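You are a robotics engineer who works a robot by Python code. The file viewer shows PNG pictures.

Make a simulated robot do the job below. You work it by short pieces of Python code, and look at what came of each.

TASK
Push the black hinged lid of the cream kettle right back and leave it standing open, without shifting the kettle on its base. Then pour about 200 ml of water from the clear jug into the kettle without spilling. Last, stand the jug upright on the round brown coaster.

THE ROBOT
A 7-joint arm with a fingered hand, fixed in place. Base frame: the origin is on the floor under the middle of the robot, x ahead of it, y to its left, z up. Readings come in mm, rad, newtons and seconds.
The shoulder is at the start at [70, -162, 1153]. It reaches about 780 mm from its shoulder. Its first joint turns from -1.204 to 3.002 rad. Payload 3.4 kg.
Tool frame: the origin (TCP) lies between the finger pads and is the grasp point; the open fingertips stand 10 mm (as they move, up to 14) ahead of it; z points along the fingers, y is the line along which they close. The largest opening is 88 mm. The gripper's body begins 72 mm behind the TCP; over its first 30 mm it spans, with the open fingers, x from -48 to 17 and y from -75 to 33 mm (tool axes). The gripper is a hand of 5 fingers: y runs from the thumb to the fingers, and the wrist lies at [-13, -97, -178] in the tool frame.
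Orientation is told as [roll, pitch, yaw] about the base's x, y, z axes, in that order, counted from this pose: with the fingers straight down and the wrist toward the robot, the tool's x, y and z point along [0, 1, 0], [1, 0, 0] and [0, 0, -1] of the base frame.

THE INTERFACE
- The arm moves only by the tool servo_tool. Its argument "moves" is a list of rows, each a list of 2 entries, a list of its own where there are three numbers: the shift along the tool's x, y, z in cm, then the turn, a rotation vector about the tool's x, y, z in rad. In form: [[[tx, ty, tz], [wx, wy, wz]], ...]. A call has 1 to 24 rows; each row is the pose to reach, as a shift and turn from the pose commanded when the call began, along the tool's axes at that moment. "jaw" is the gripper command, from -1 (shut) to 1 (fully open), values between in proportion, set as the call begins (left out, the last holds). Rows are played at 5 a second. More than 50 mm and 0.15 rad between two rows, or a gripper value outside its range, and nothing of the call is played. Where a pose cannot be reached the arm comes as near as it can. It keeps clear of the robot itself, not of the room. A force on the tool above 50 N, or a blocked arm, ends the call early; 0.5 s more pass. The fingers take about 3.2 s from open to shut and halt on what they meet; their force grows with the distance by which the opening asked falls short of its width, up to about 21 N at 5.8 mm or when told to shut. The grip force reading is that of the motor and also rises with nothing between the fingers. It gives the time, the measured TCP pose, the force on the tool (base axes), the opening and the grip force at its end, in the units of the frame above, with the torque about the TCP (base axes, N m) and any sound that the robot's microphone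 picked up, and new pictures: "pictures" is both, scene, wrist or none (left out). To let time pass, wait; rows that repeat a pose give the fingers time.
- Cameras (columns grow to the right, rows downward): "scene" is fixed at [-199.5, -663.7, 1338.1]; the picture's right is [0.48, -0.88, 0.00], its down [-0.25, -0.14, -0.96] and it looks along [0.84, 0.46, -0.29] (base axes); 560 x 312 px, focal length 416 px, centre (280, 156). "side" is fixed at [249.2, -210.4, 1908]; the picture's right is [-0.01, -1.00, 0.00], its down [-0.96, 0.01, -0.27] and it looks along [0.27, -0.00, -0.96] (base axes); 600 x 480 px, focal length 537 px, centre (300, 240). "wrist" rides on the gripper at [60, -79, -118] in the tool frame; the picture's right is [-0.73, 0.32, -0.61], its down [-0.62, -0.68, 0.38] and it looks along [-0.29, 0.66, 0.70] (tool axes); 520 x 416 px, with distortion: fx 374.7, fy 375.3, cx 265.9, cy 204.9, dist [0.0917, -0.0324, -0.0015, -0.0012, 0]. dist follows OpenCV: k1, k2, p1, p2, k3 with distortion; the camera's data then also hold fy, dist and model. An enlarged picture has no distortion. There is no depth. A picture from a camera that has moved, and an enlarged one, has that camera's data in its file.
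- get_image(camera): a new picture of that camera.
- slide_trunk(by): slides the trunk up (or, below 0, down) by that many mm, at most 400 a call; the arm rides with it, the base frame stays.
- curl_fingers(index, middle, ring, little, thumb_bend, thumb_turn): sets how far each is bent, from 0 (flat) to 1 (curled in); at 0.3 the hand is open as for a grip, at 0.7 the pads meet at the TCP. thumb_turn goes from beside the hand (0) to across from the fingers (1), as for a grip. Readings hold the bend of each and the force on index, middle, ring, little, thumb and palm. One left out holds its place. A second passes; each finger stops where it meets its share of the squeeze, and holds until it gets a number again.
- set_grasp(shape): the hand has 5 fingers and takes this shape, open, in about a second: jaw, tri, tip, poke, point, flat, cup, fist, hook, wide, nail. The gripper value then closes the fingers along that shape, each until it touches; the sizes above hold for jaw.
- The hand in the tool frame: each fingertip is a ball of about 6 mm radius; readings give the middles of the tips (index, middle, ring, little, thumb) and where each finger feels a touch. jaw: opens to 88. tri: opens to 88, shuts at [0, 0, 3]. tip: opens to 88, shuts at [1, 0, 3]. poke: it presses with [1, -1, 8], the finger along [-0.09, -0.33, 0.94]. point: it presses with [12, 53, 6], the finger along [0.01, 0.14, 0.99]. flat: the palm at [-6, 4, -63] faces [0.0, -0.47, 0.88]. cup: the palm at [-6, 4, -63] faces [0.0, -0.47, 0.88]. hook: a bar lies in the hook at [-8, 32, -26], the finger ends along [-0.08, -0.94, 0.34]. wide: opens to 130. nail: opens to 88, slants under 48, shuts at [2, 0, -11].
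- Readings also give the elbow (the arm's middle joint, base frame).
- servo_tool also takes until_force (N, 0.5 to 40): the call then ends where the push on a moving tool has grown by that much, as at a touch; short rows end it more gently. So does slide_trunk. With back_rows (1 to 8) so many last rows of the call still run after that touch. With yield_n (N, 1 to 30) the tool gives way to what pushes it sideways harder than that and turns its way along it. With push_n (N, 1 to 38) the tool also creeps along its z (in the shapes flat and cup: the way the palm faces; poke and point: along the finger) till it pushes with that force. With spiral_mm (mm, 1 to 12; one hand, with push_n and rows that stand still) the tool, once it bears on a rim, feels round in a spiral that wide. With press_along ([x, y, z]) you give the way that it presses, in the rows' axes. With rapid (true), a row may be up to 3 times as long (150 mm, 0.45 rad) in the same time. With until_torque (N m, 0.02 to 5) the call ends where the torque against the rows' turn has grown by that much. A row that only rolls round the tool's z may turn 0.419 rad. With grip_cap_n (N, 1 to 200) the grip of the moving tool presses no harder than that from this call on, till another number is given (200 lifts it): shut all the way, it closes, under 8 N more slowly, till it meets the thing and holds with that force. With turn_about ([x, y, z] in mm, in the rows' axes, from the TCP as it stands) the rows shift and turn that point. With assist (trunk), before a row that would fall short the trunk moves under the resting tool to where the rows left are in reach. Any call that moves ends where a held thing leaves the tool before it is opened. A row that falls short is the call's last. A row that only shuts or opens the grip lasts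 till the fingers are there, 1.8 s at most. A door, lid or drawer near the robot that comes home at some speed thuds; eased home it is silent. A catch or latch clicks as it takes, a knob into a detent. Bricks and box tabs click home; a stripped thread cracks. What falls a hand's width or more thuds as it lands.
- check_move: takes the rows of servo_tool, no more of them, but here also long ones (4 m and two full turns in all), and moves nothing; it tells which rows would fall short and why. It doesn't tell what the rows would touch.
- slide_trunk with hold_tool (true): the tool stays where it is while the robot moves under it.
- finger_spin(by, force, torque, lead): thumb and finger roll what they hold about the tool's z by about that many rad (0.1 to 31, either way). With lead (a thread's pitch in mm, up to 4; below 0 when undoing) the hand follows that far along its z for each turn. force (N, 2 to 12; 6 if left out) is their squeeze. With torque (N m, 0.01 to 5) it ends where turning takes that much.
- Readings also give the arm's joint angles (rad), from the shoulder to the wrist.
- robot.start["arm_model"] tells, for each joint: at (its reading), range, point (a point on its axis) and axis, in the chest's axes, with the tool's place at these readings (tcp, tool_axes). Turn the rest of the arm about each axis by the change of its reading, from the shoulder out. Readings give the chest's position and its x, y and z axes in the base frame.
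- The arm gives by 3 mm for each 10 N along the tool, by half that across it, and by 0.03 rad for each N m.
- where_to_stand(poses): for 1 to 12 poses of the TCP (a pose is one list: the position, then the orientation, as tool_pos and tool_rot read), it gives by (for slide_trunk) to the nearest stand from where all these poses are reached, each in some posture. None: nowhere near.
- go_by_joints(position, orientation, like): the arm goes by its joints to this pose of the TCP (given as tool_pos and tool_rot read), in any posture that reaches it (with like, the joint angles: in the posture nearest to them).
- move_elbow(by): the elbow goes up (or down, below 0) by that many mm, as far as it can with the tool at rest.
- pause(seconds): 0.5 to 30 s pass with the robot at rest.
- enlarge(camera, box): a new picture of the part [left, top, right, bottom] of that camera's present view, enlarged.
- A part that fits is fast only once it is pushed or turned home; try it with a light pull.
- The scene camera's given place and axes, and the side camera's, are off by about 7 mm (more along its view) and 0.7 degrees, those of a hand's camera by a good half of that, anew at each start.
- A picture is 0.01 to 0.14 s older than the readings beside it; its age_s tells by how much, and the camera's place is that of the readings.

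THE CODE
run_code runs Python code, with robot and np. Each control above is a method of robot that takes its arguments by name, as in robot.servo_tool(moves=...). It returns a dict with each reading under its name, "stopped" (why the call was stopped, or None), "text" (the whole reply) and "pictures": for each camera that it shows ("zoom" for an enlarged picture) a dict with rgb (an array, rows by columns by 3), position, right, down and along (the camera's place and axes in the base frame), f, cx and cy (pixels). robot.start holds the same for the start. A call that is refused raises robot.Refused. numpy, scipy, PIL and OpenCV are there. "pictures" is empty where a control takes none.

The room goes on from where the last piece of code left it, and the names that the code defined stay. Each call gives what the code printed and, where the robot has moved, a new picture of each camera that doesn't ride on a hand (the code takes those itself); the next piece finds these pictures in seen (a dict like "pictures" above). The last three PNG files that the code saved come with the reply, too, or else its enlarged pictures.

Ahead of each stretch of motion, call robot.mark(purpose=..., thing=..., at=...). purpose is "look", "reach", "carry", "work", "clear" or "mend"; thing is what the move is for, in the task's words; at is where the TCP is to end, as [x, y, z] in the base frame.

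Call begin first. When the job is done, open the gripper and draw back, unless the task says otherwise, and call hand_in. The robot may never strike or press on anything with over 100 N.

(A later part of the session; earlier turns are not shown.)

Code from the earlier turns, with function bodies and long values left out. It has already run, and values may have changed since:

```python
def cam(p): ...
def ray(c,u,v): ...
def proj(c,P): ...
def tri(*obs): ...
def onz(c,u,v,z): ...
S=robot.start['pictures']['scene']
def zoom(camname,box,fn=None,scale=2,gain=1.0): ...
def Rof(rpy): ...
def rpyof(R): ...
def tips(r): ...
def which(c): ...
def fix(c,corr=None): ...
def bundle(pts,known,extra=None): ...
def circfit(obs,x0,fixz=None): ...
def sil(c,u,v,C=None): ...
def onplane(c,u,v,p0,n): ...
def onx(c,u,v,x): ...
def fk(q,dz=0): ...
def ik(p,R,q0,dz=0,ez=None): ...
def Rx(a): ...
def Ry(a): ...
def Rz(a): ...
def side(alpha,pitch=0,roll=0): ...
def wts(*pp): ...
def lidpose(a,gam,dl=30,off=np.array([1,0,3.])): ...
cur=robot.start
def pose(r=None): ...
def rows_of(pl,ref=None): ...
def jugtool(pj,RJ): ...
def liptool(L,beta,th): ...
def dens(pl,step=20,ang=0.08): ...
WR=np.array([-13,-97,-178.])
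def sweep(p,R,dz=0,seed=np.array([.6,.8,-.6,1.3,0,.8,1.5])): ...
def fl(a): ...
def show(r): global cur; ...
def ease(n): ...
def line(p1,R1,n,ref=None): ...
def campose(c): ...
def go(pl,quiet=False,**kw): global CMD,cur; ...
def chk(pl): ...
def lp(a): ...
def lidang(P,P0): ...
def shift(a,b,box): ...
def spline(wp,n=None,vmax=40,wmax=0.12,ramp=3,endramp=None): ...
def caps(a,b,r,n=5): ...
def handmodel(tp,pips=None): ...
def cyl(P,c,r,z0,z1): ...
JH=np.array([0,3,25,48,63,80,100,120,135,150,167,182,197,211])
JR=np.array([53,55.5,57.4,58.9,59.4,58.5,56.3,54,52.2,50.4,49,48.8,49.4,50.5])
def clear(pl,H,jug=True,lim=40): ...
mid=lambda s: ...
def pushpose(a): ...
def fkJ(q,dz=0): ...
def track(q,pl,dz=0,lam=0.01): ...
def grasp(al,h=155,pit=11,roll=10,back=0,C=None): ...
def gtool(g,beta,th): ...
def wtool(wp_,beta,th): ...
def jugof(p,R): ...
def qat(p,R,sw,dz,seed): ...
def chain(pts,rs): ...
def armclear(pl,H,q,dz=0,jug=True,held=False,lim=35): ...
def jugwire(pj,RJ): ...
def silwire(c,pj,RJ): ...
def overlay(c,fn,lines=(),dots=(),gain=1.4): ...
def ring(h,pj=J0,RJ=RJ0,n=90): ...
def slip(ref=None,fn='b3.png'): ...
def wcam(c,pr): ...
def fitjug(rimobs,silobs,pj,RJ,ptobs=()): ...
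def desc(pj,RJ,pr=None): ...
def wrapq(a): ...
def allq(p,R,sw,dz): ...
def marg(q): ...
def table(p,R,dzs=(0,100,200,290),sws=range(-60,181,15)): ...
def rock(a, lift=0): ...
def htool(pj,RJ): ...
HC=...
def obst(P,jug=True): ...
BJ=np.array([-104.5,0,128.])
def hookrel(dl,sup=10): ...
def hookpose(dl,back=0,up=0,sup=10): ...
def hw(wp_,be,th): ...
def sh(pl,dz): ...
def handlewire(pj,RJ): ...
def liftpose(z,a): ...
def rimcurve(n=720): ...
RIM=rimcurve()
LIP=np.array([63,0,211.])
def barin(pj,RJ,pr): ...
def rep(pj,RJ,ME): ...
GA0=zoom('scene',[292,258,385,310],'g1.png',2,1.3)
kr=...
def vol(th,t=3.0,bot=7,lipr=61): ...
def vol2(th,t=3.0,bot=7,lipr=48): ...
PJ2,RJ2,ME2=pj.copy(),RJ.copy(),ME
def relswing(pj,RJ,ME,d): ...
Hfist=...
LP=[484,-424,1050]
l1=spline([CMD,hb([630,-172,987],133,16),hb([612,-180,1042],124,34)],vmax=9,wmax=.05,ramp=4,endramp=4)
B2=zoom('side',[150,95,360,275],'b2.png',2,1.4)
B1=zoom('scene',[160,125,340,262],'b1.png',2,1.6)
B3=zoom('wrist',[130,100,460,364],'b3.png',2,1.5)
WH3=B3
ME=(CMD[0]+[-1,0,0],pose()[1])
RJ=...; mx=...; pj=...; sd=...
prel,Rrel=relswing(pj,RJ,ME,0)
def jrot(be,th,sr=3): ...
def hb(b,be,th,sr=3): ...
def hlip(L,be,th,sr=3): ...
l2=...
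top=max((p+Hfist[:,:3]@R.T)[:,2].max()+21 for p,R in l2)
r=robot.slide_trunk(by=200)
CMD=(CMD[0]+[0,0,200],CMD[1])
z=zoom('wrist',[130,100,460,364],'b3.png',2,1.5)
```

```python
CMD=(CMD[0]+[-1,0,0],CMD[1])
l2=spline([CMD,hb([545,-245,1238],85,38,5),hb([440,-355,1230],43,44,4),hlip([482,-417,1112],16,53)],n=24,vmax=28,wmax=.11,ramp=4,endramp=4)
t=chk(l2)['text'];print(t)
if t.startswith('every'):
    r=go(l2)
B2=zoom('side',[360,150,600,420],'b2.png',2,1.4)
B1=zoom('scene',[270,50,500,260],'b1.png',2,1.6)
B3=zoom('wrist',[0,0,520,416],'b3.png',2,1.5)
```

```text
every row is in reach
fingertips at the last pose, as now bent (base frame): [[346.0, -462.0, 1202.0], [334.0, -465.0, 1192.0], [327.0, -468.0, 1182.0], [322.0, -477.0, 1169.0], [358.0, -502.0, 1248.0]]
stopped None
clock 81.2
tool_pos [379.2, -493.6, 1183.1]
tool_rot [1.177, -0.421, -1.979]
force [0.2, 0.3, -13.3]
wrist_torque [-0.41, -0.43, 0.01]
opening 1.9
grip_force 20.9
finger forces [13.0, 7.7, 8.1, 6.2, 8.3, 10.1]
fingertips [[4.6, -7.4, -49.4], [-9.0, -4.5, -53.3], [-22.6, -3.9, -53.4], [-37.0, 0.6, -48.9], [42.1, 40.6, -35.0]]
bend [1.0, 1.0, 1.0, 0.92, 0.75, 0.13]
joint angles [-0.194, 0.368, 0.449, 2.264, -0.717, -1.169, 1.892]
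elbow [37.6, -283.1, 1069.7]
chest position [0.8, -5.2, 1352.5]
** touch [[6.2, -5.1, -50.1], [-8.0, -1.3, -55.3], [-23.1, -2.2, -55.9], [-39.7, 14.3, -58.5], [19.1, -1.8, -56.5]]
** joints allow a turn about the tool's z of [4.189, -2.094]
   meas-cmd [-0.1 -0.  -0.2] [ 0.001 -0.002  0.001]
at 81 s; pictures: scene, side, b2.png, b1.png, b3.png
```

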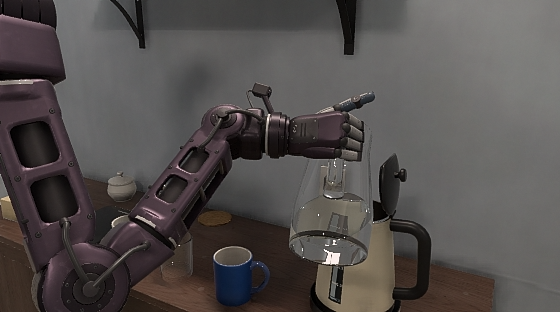

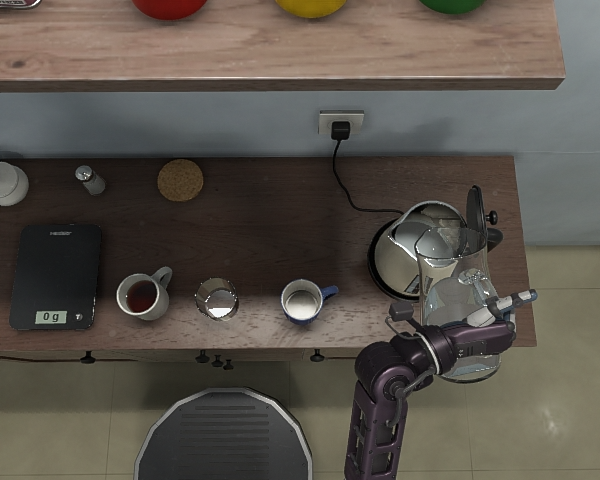

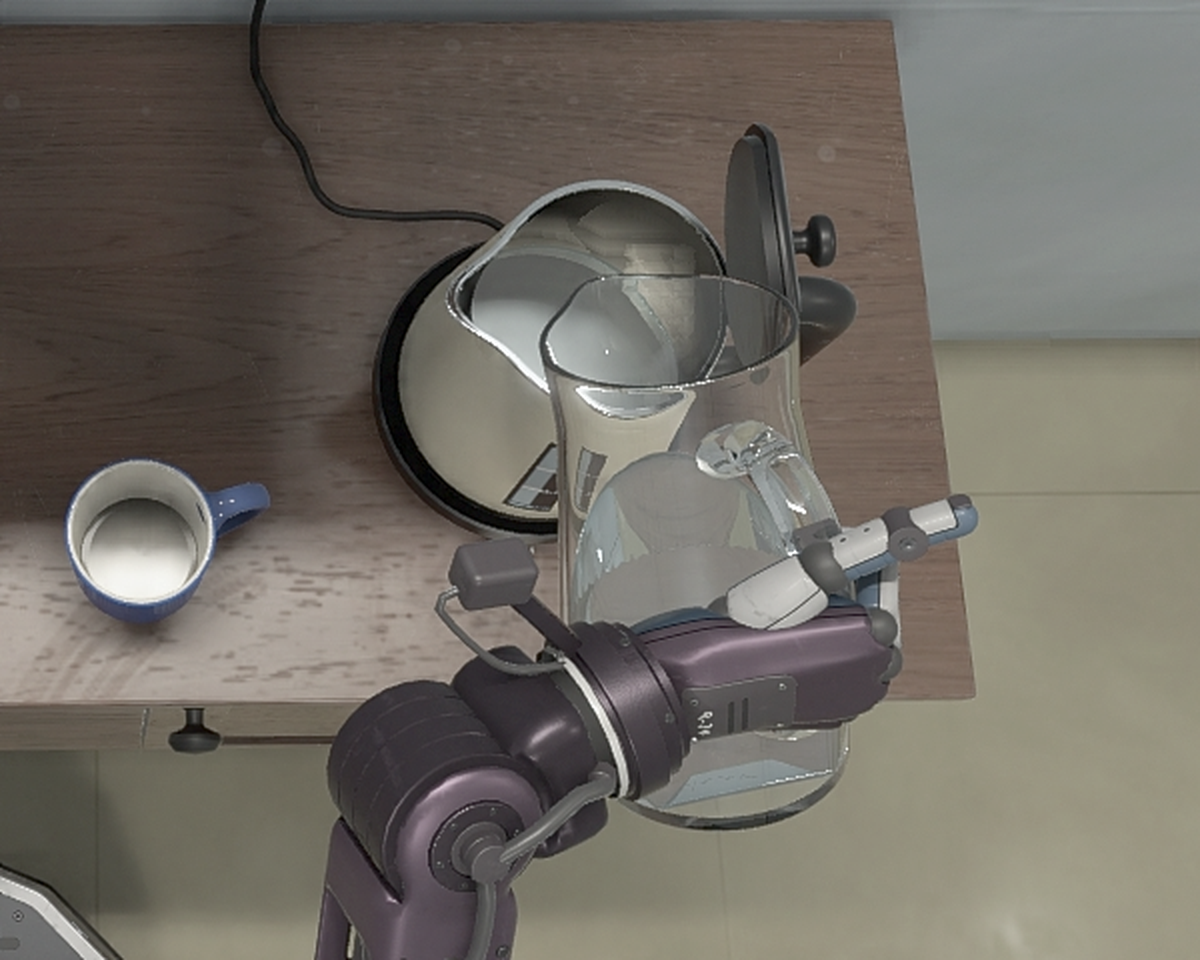

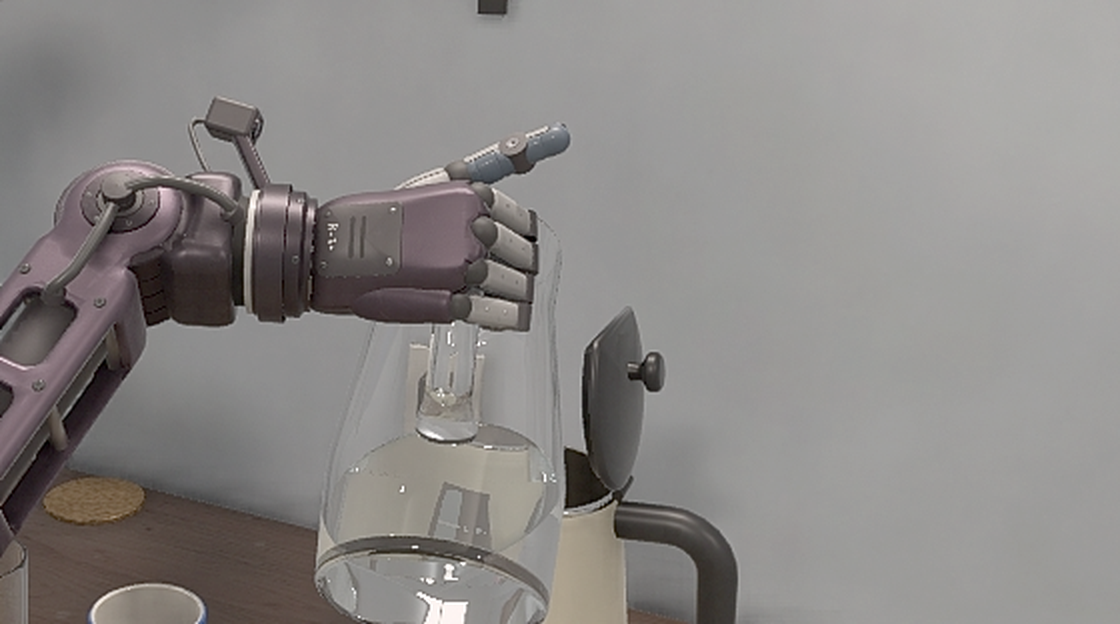

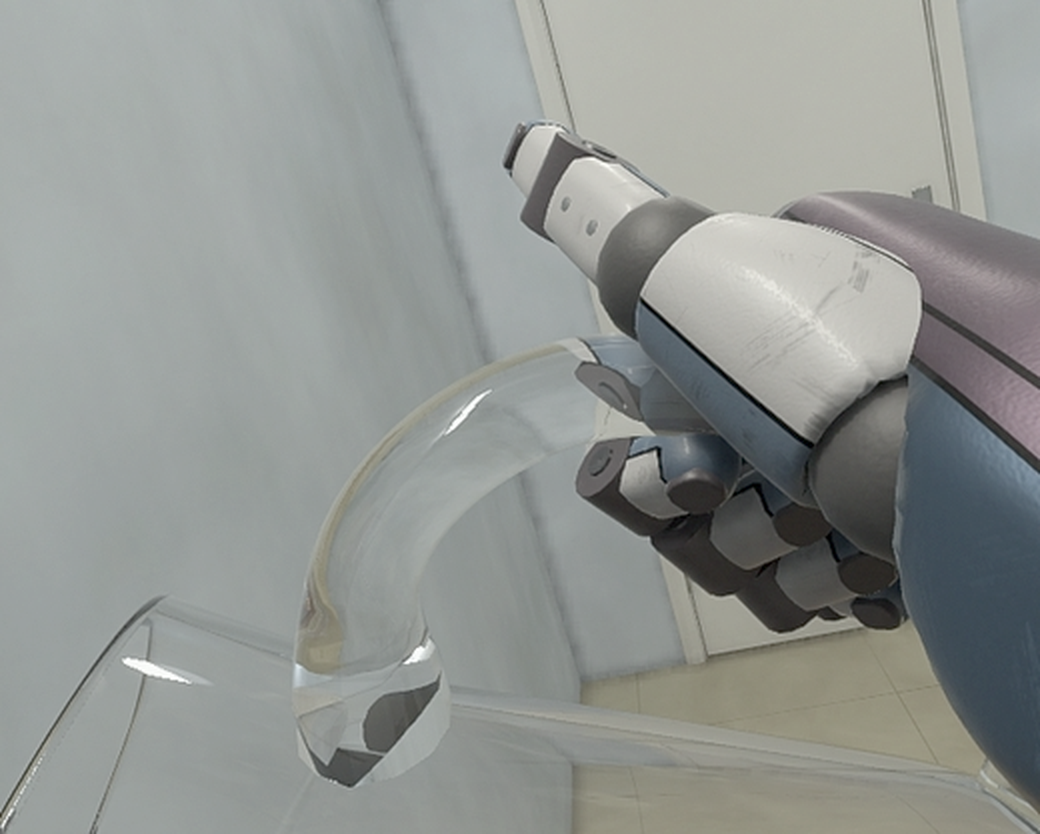

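```python
WH4=B3
ME=(CMD[0]+[1,0,0],CMD[1]);pj,RJ=jugof(*ME)
pj,RJ,mx,sd=fitjug([(B2,[(544,345),(557,318),(578,288),(600,277),(660,275),(720,277),(770,289),(795,315),(785,345),(745,368),(680,384),(620,386),(565,372)])],
 [(B1,[(370,330),(350,395),(332,450),(319,510),(560,300),(559,370),(562,440),(563,510),(556,570)]),(B2,[(553,420),(558,500),(561,600),(799,400),(815,470),(851,750)])],pj,RJ)
print(mx,sd);rep(pj,RJ,ME)
overlay(B2,'o2.png',[pj+RIM[::10]@RJ.T,ring(3,pj,RJ)]+handlewire(pj,RJ),list(ME[0]+np.array(cur['fingertips'])@ME[1].T)[-1:])
overlay(B1,'o1.png',[pj+RIM[::10]@RJ.T,ring(3,pj,RJ)]+handlewire(pj,RJ),list(ME[0]+np.array(cur['fingertips'])@ME[1].T)[-1:])
wc=wcam(B3,ME);overlay(wc,'o3.png',[pj+RIM[::10]@RJ.T]+handlewire(pj,RJ)+silwire(fix(wc),pj,RJ),[])
```

```text
1.3338029547136756 0.5634316145849584
base [ 288.2 -475.3 1036.2] tilt 52.0 toward 15.1 lip [ 485.  -418.  1116.5] lowest 994.4 side-roll 2.9
 in tool: grip pt [-20.8 -72.5  12.8] axis [ 0.941 -0.196  0.275] spout [-0.329 -0.717  0.614]
   touch az 178.0 r 96.0 h 149.9
   touch az 178.0 r 97.2 h 134.4
   touch az 178.0 r 92.0 h 120.2
   touch az -176.0 r 100.1 h 100.6
   touch az 176.0 r 106.7 h 159.6
az 21.1 fwd tilt 52.0
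 bar in tool [[15.4, -0.3, -48.7], [5.1, 4.2, -53.8], [-5.1, 6.7, -57.2], [-17.7, 8.5, -60.1], [-30.9, 8.9, -61.9], [-43.5, 8.4, -62.7]]
delta 49.4
at 81 s; pictures: o2.png, o1.png, o3.png
```

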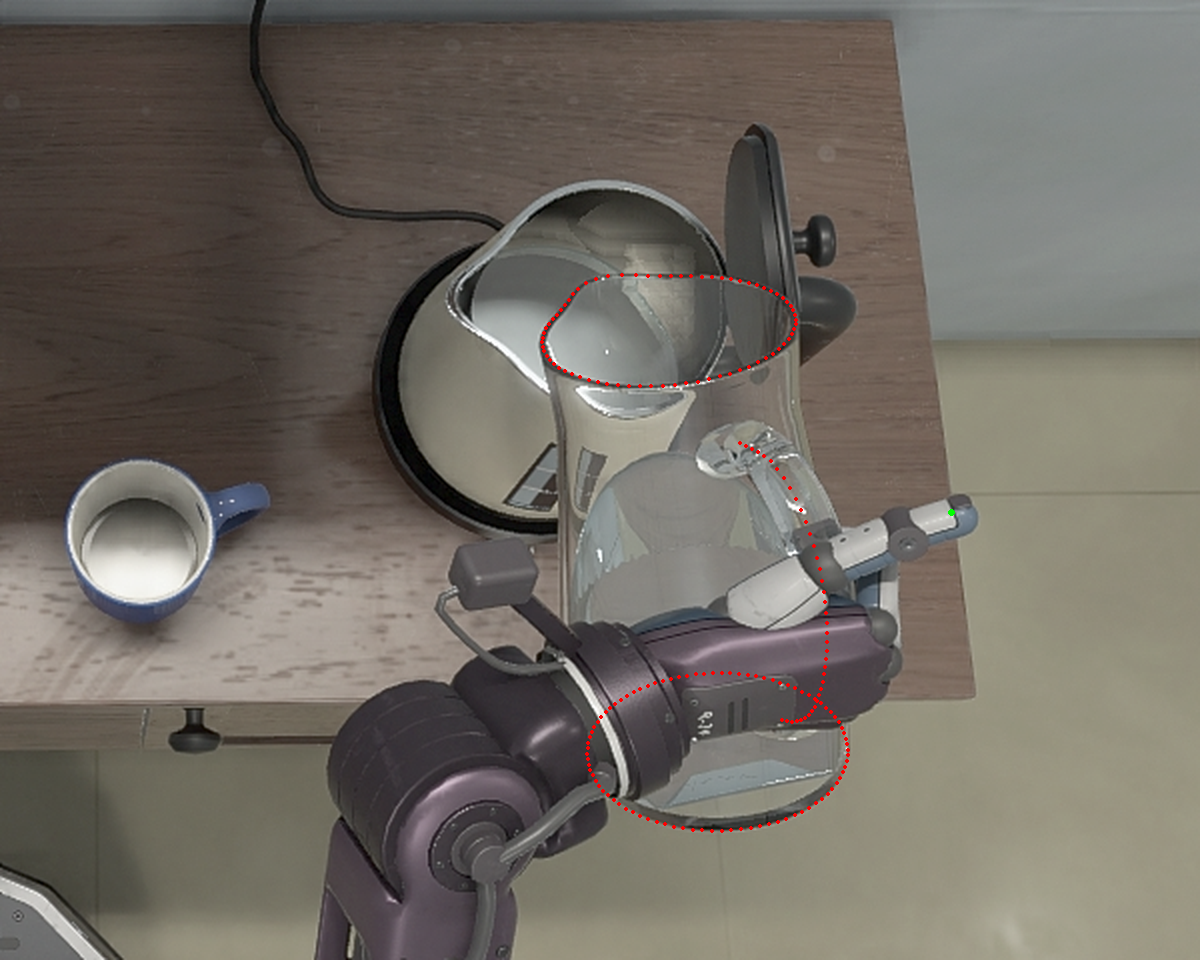

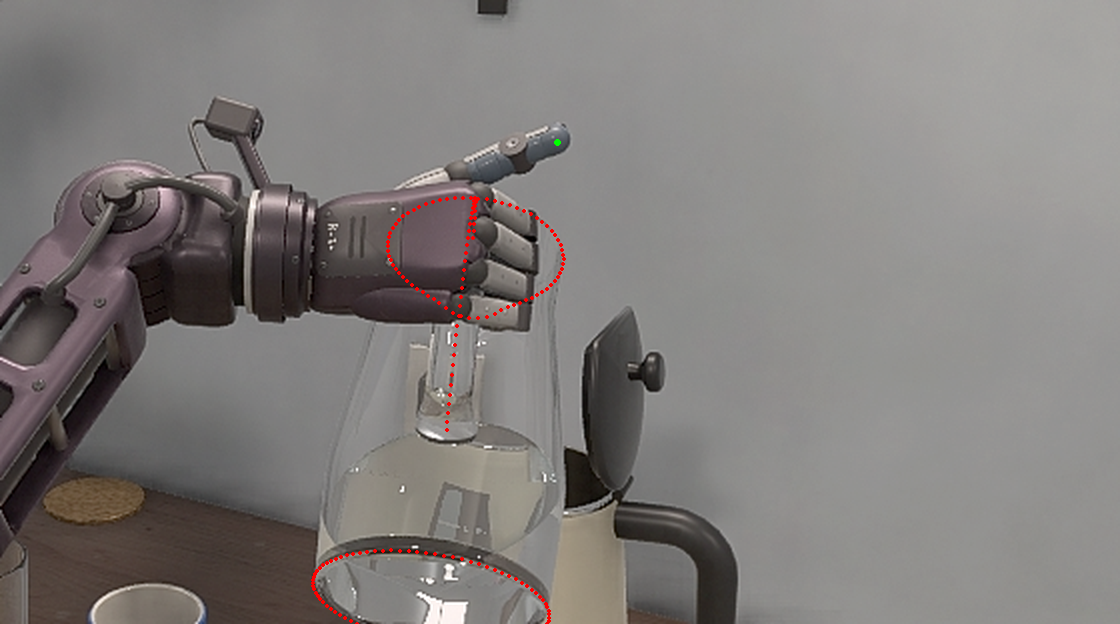

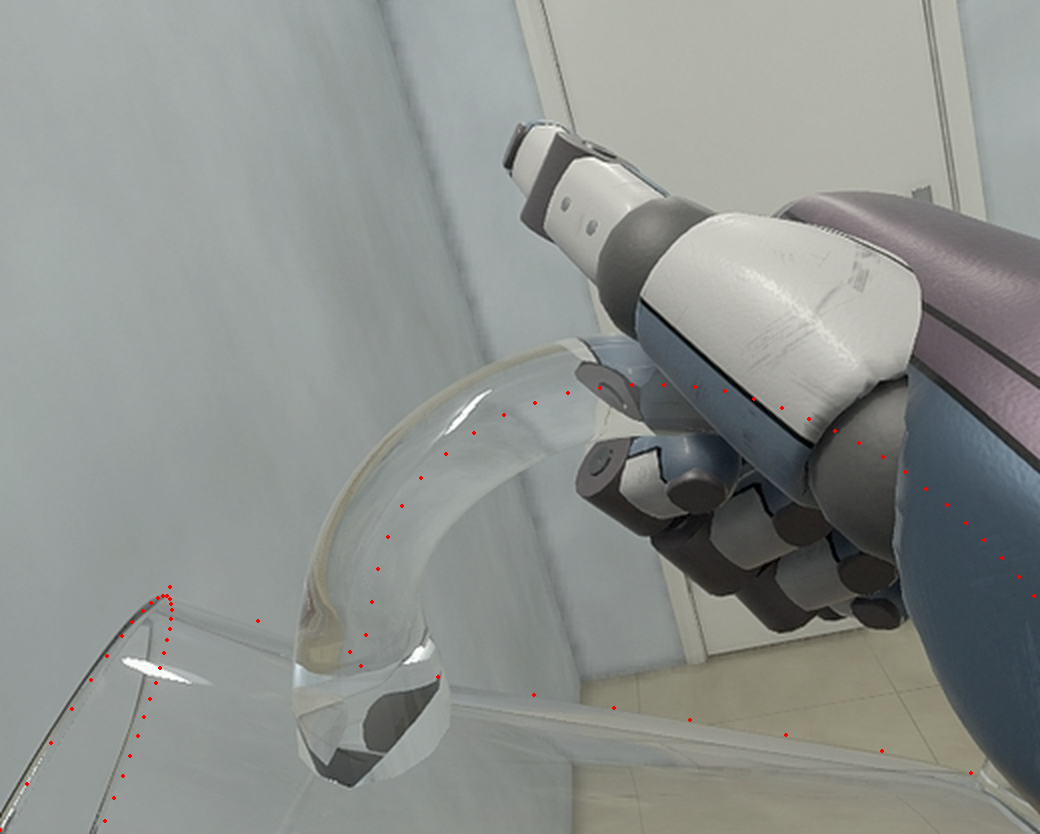

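```python
CMD=ME;prel,Rrel=relswing(pj,RJ,ME,0);ph,Rh=prel,Rrel
L0=pj+RJ@LIP
JP=np.array([[r*np.cos(a),r*np.sin(a),h,0] for h,r in zip(JH,JR) for a in np.linspace(0,2*np.pi,48,endpoint=False)]+[[63,0,211,2],[55,0,197,2]]+[[-r,0,h,9] for r,h in HC])
LP=np.array([494,-427,1037.]);BE=9
def topour(s): return hlip(L0+(LP-L0)*s,15.1+(BE-15.1)*s,52+(64-52)*s,3.6*(1-s))
pl=[topour(s) for s in ease(12)]
armclear(pl[1::2]+[hlip(LP,BE,t,0) for t in (70,76,82,88)],Hfist,cur['joint angles'],dz=200,jug=False,held=True,lim=45)
print(chk(pl[1::2]+[hlip(LP,BE,t,0) for t in (70,76,82,88,94)])['text'])
```

```text
0 [ 381. -492. 1179.] [-0.18  0.37  0.44  2.23 -0.75 -1.17  1.89] [  44. -283. 1068.] 0  JUG{'lid': 24}
1 [ 383. -490. 1170.] [-0.17  0.35  0.4   2.2  -0.81 -1.18  1.89] [  48. -278. 1066.] 0  JUG{'lid': 18}
2 [ 387. -487. 1157.] [-0.15  0.33  0.36  2.16 -0.89 -1.19  1.89] [  53. -271. 1063.] 0  JUG{'lid': 11, 'kettle': 43}
3 [ 391. -484. 1144.] [-0.13  0.31  0.32  2.11 -0.97 -1.21  1.89] [  59. -265. 1060.] 0  JUG{'lid': 9, 'knob': 40, 'kettle': 30}
4 [ 394. -481. 1134.] [-0.11  0.3   0.29  2.07 -1.03 -1.22  1.89] [  65. -260. 1058.] 0  JUG{'lid': 10, 'knob': 38, 'kettle': 20}
5 [ 396. -480. 1130.] [-0.1   0.29  0.28  2.05 -1.05 -1.22  1.89] [  67. -258. 1058.] 0  JUG{'lid': 10, 'knob': 38, 'kettle': 17}
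6 [ 406. -479. 1140.] [-0.05  0.32  0.26  2.06 -1.02 -1.28  1.74] [  83. -266. 1061.] 0  JUG{'lid': 11, 'knob': 36, 'kettle': 22}
7 [ 417. -477. 1150.] [ 0.01  0.35  0.22  2.05 -0.99 -1.33  1.59] [ 100. -273. 1065.] 0  JUG{'lid': 10, 'knob': 34, 'kettle': 22}
8 [ 429. -475. 1158.] [ 0.07  0.38  0.19  2.03 -0.97 -1.38  1.46] [ 118. -279. 1070.] 0  JUG{'lid': 10, 'knob': 34, 'kettle': 22}
9 [ 442. -473. 1165.] [ 0.14  0.38  0.16  2.   -0.96 -1.41  1.33] [ 138. -280. 1074.] 0  JUG{'lid': 10, 'knob': 34, 'kettle': 22}
every row is in reach
fingertips at the last pose, as now bent (base frame): [[442.0, -432.0, 1197.0], [427.0, -434.0, 1198.0], [415.0, -437.0, 1196.0], [402.0, -447.0, 1192.0], [480.0, -465.0, 1233.0]]
at 81 s; pictures: scene, side
```

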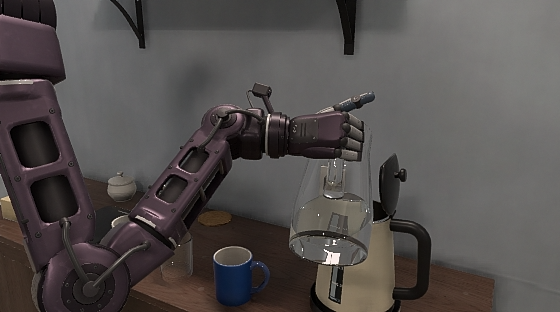

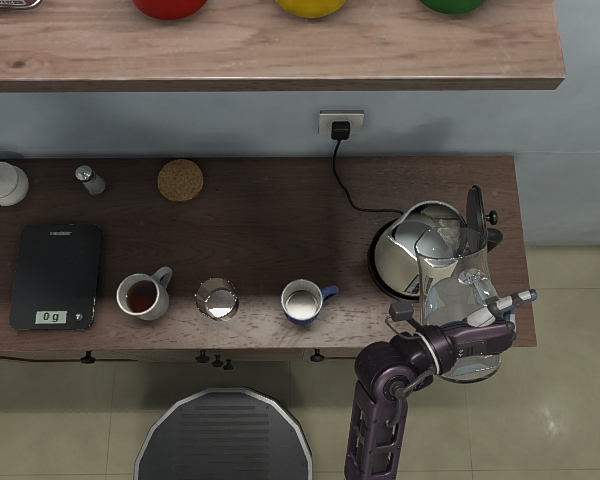

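```python
robot.mark(purpose='work',thing='water from the clear jug into the kettle',at=fl(hlip(LP,BE,77,0)[0]))
r=go(pl,quiet=True);print(r['stopped'])
r=robot.pause(seconds=2.0);show(r);W0m=r['mean force']
B2=zoom('side',[380,180,560,390],'b2.png',2,1.4)
GA1=zoom('scene',[292,258,385,310],'g1.png',2,1.3)
B1=zoom('scene',[280,130,460,270],'b1.png',2,1.6)
```

```text
meas-cmd [-1.6 -2.1  1.1] [-0.002 -0.005  0.007]
None
stopped None
clock 86.4
tool_pos [394.0, -482.2, 1130.7]
tool_rot [1.031, -0.592, -2.041]
force [0.6, 0.1, -13.6]
wrist_torque [-0.4, -0.6, -0.03]
opening 1.9
grip_force 20.6
finger forces [12.0, 7.7, 7.8, 5.7, 10.5, 7.7]
fingertips [[4.6, -7.4, -49.4], [-9.0, -4.5, -53.3], [-22.2, -5.5, -53.9], [-37.0, 0.6, -48.9], [42.2, 40.7, -35.1]]
bend [1.0, 1.0, 1.0, 0.92, 0.75, 0.12]
joint angles [-0.096, 0.239, 0.321, 2.066, -1.066, -1.164, 1.855]
elbow [68.9, -240.7, 1052.6]
chest position [0.9, -5.0, 1352.6]
** mean force [0.01, -0.04, -13.05]
** touch [[5.8, -5.5, -50.2], [-8.9, -2.0, -54.8], [-22.7, -2.5, -56.3], [-36.5, 2.7, -51.8], [18.6, -1.3, -56.8]]
at 86 s; pictures: scene, side, b2.png, g1.png, b1.png
```

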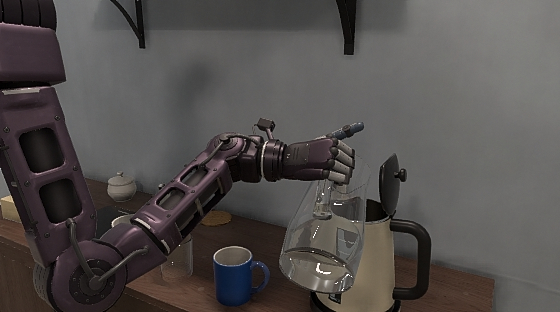

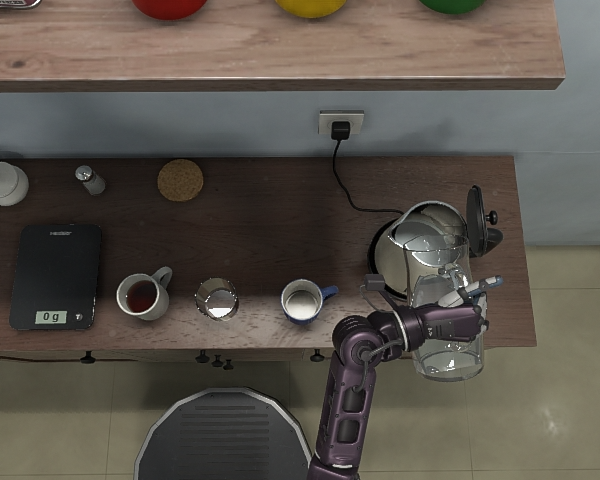

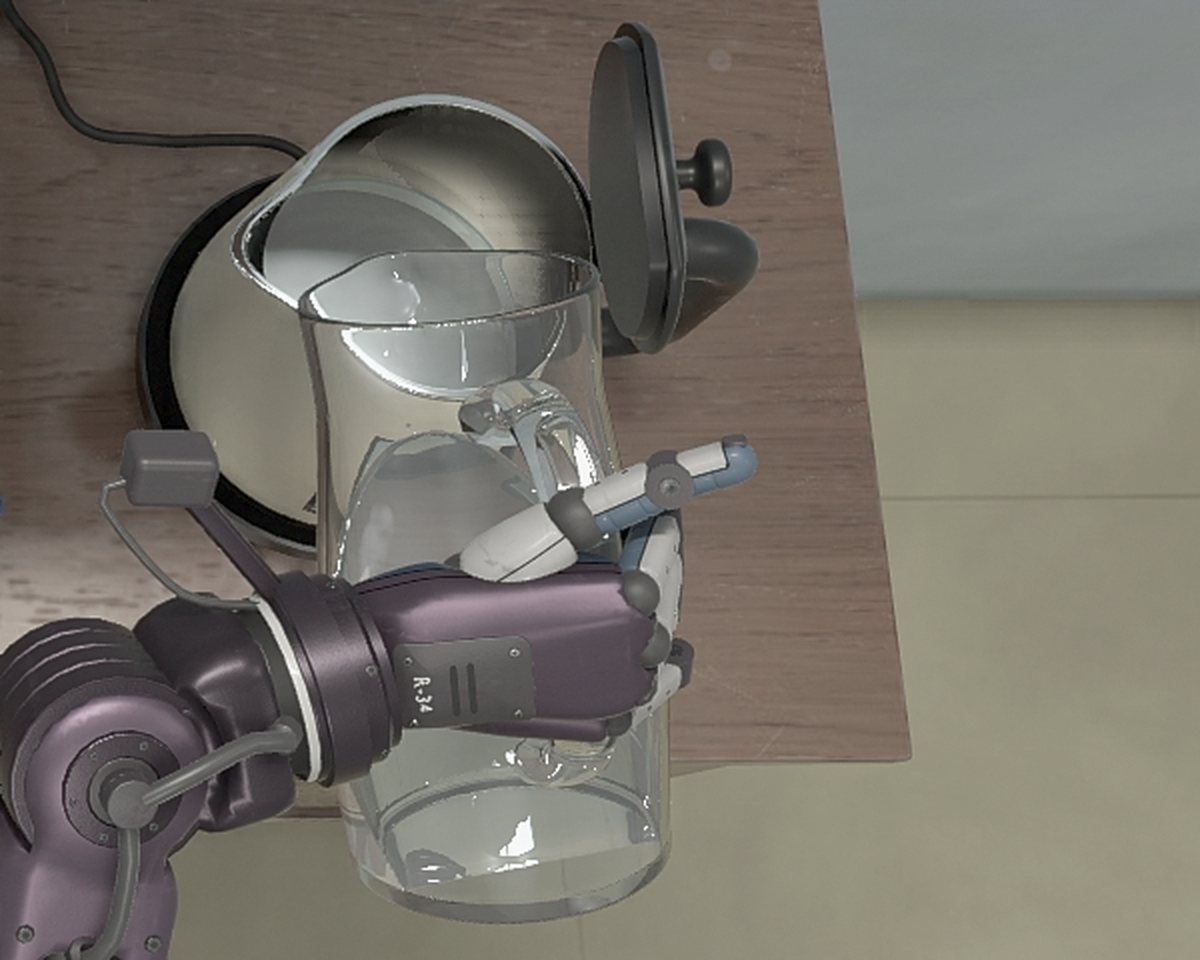

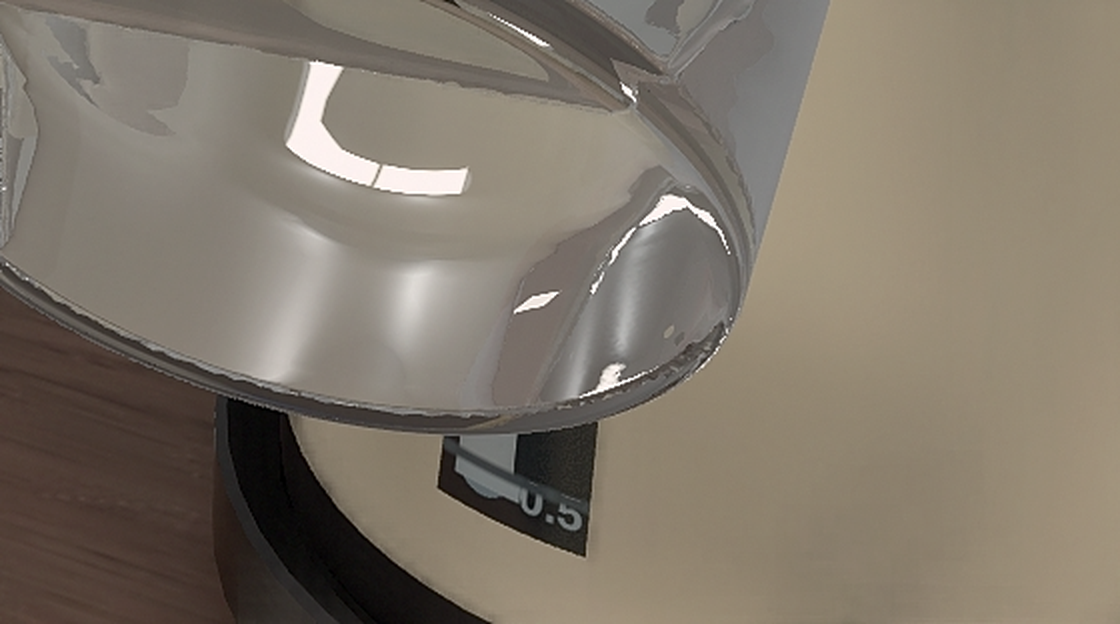

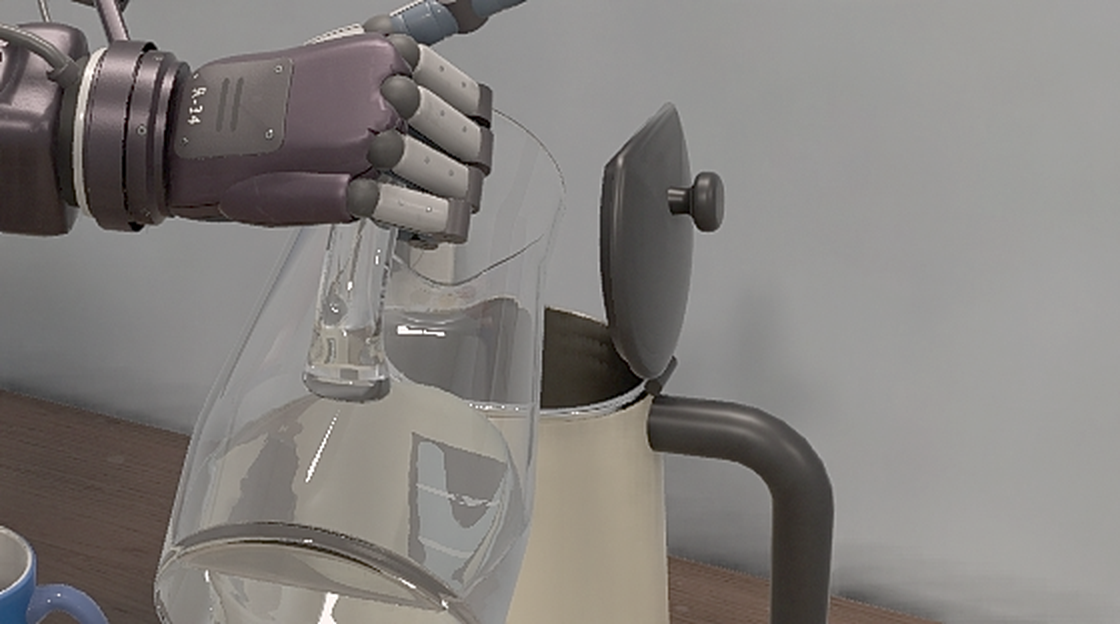

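```python
pj,RJ=jugof(*CMD)
pj,RJ,mx,sd=fitjug([(B2,[(301,305),(320,284),(355,262),(385,253),(450,251),(520,251),(575,258),(597,273),(580,294),(520,311),(440,322),(370,324),(320,319)]),(B1,[(500,112),(540,138),(564,185)])],
 [(B1,[(300,232),(262,300),(220,380),(185,460),(165,535),(543,300),(541,400),(534,490),(518,580)]),(B2,[(312,400),(317,480),(318,560),(602,350),(608,410),(622,460),(668,720),(672,820),(342,820)])],pj,RJ)
print(mx,sd);rep(pj,RJ,CMD)
print('lip from opening centre',(pj+RJ@LIP)[:2]-kr[0][:2])
from scipy.ndimage import map_coordinates
def gauge(z):
    g=z['rgb'].astype(float);v=np.arange(300,500,1.)
    prof=0
    for du in np.arange(42,84,3.):      # dark strip beside the scale
        u=490+(466-v)*0.095+du;vv=v+du*0.45
        prof=prof+map_coordinates(g[:,:,2]-g[:,:,0],[vv/2,u/2],order=1)
    prof/=14
    p2=sum(map_coordinates(g[:,:,0],[(v+du*0.48)/2,(490+(466-v)*0.1+du)/2],order=1) for du in np.arange(-18,19,3.))/13
    k=np.argmin(p2[15:178])+15;w=np.clip(p2[k-8:k+9].max()-p2[k-8:k+9],0,None);vl=(v[k-8:k+9]*w).sum()/w.sum()
    return vl
def ml(vl): return np.polyval(np.polyfit([481,298,97],[500,1000,1500],2),vl)
print(gauge(GA0),ml(gauge(GA0)));V0=ml(gauge(GA0))
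```

```text
2.6634282684863564 0.6575378413584206
base [ 282.1 -460.4 1000.8] tilt 63.0 toward 9.5 lip [ 494.9 -420.2 1040.5] lowest 952.8 side-roll 3.5
 in tool: grip pt [-18.2 -73.1  11.6] axis [ 0.947 -0.189  0.259] spout [-0.307 -0.768  0.563]
   touch az 174.0 r 94.5 h 149.0
   touch az 174.0 r 95.3 h 133.2
   touch az 174.0 r 91.6 h 119.8
   touch az 179.0 r 88.3 h 106.9
   touch az 173.0 r 105.8 h 158.6
az 18.2 fwd tilt 63.0
 bar in tool [[15.8, 4.2, -44.7], [5.3, 8.8, -49.5], [-4.9, 11.3, -52.6], [-17.6, 13.0, -55.4], [-30.8, 13.1, -57.1], [-43.4, 12.3, -57.9]]
delta 53.8
lip from opening centre [-12.53   32.494]
467.11423804171733 539.4355243061839
at 86 s; pictures: none, as the robot has not moved
```

```python
pj,RJ=jugof(*CMD)
B2=zoom('side',[385,200,485,280]);overlay(B2,'o2.png',[pj+RIM[::8]@RJ.T]+handlewire(pj,RJ),[pj+RJ@LIP,np.r_[(pj+RJ@LIP)[:2],1012]])
B1=zoom('scene',[300,155,410,225]);overlay(B1,'o1.png',[pj+RIM[::8]@RJ.T]+handlewire(pj,RJ),[pj+RJ@LIP],gain=1.6)
```

```text
at 86 s; pictures: o2.png, o1.png
```

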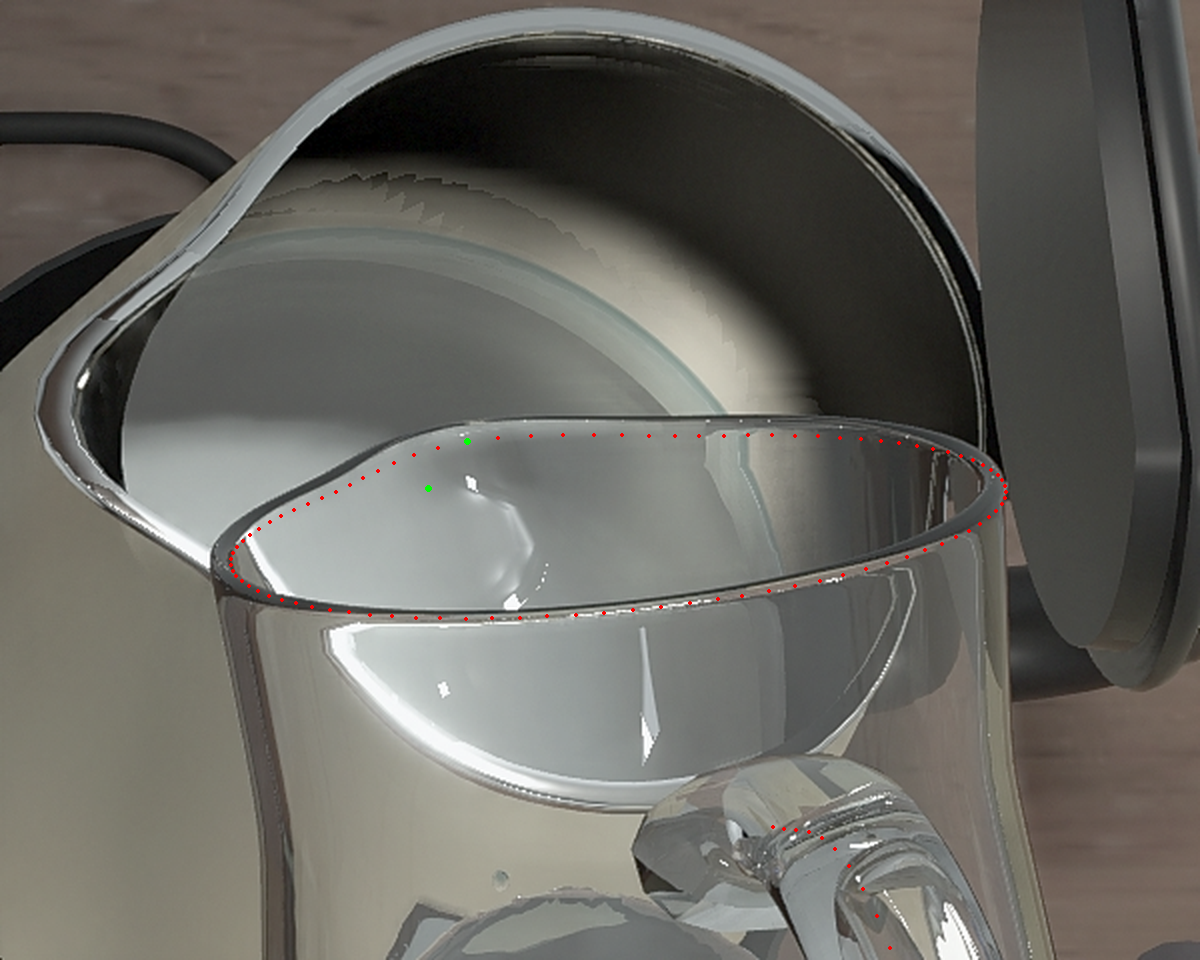

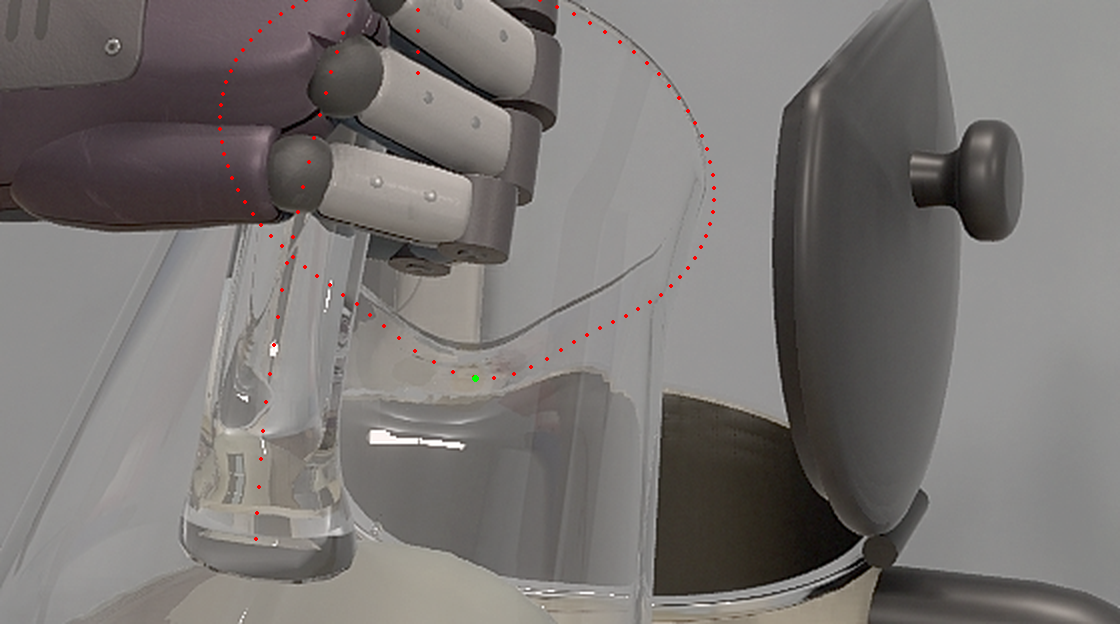

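```python
LP1=np.array([494,-430,1034.])
n=13;k=np.arange(n)+.5;v=np.minimum(k/2,1)*np.interp(k,[0,6,13],[1,1,.3]);ss=np.cumsum(v)/v.sum()
r=go([hlip(LP+(LP1-LP)*s,BE,64+9*s,0) for s in ss],quiet=True);TH=73
print(r['stopped'],r['clock'],r['force'],r['finger forces'],[k for k in r if k not in robot.start])
GA1=zoom('scene',[292,258,385,310],'g1.png',2,1.3);print('poured',ml(gauge(GA1))-V0)
B2=zoom('side',[385,200,505,300],'b2.png',2,1.4)
B1=zoom('scene',[285,155,415,255],'b1.png',2,1.6)
```

```text
meas-cmd [-0.1 -1.7  0.4] [-0.004 -0.004  0.007]
None 89.4 [0.1, -0.2, -13.5] [11.5, 7.9, 7.8, 5.6, 13.1, 5.4] ['touch', "joints allow a turn about the tool's z of"]
poured 0.1426544474561524
at 91 s; pictures: scene, side, g1.png, b2.png, b1.png
```

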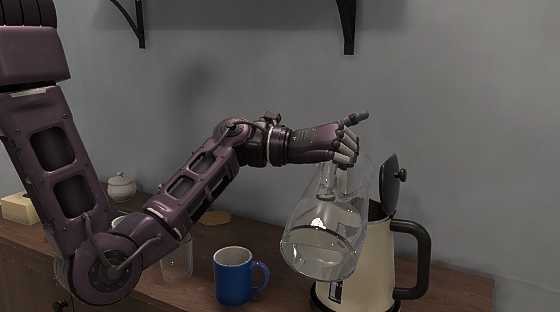

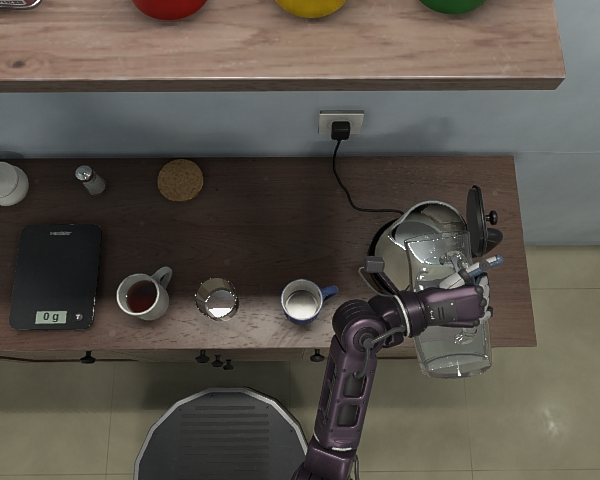

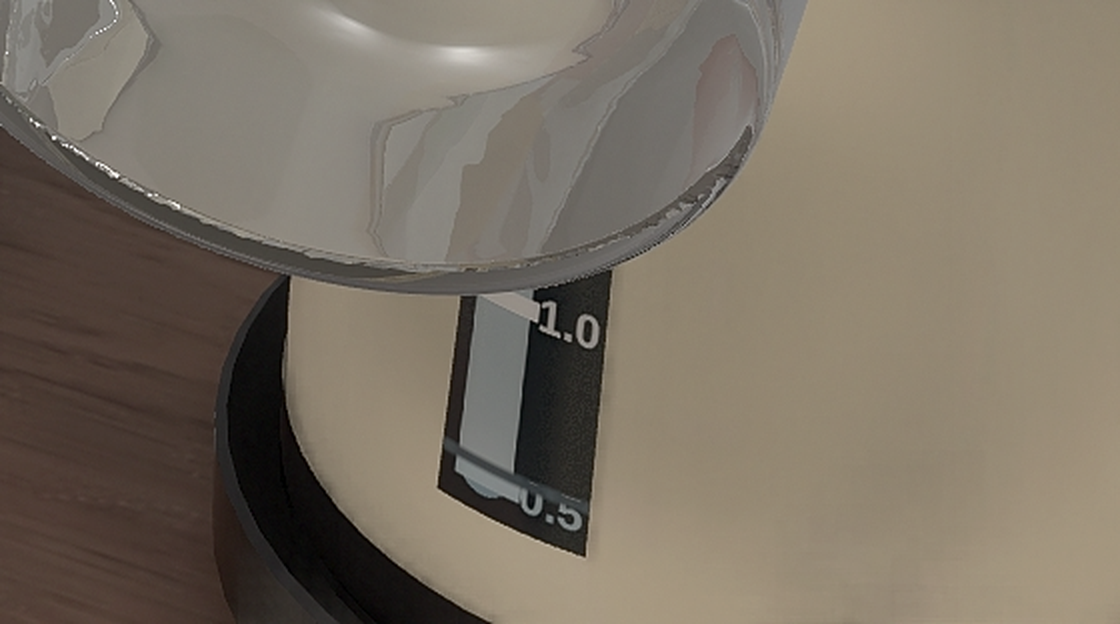

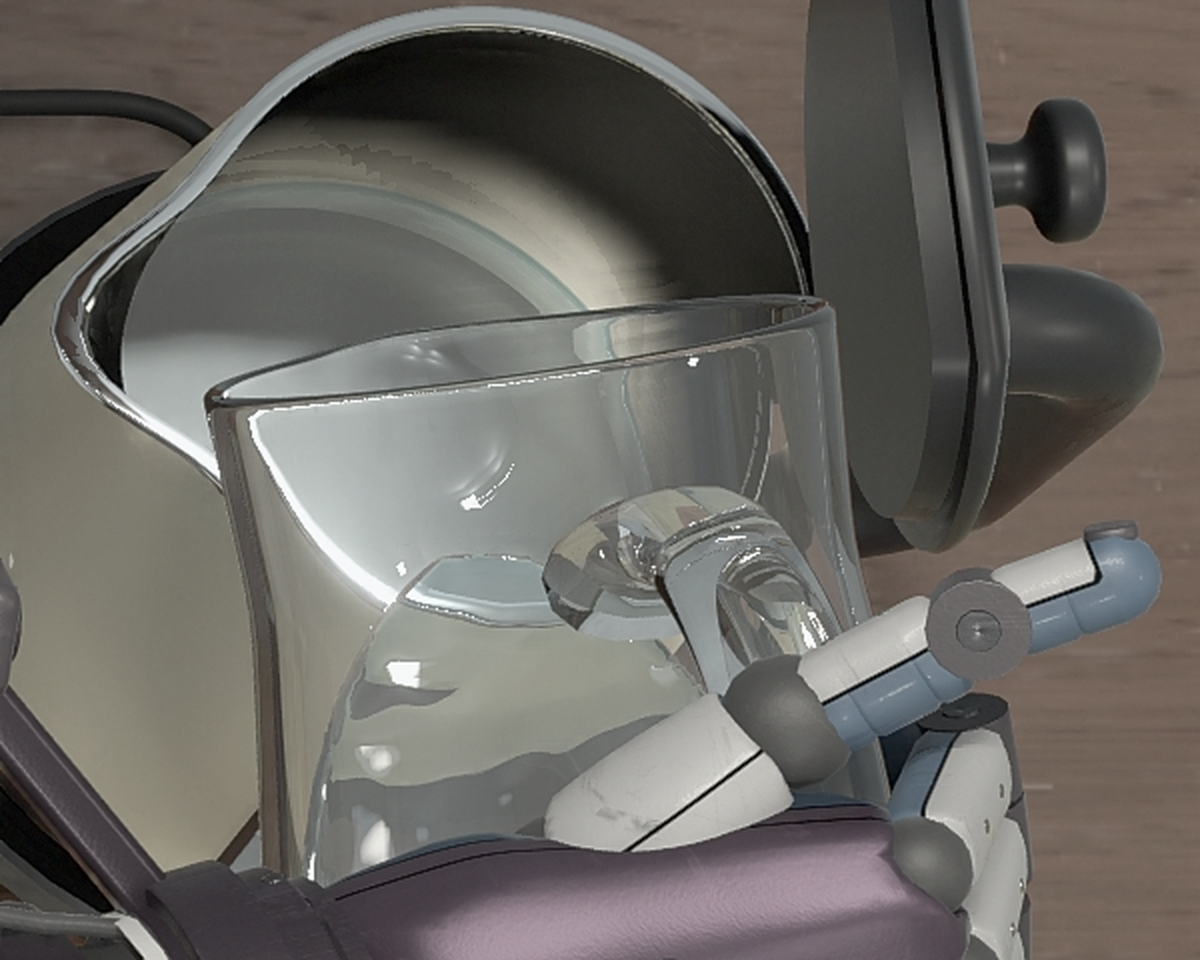

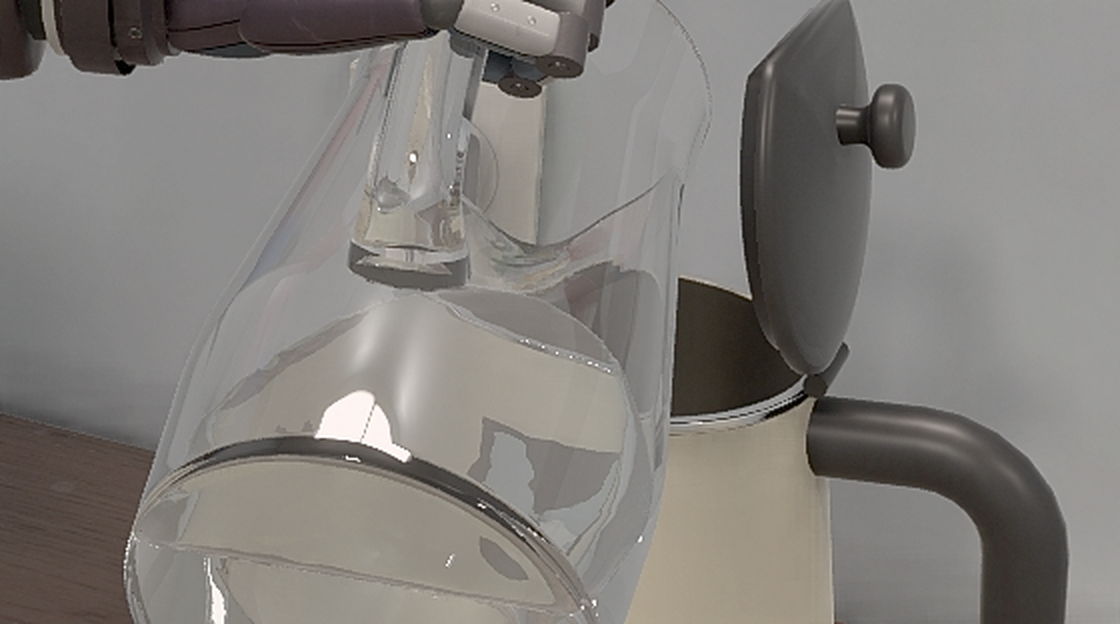

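```python
r=go([hlip(LP1,BE,t,0) for t in (73.4,74,74.6,75.2,75.7,76.1,76.45,76.75,77,77)],quiet=True);TH=77
print(r['stopped'],r['clock'],r['force'],r['finger forces'],[k for k in r if k not in robot.start])
GA1=zoom('scene',[292,258,385,310]);print('poured',ml(gauge(GA1))-V0)
B2=zoom('side',[385,200,505,300],'b2.png',2,1.4)
B1=zoom('scene',[285,155,415,255],'b1.png',2,1.6)
GA1=zoom('scene',[292,258,385,310],'g1.png',2,1.3);print('poured',ml(gauge(GA1))-V0)
```

```text
meas-cmd [-1.1 -0.3 -0.8] [-0.004 -0.002  0.   ]
None 93.0 [-0.5, -0.8, -13.6] [11.1, 7.9, 7.9, 5.6, 13.8, 4.6] ['touch', "joints allow a turn about the tool's z of"]
poured 26.935727513717666
poured 56.039874157770555
at 97 s; pictures: scene, side, b2.png, b1.png, g1.png
```

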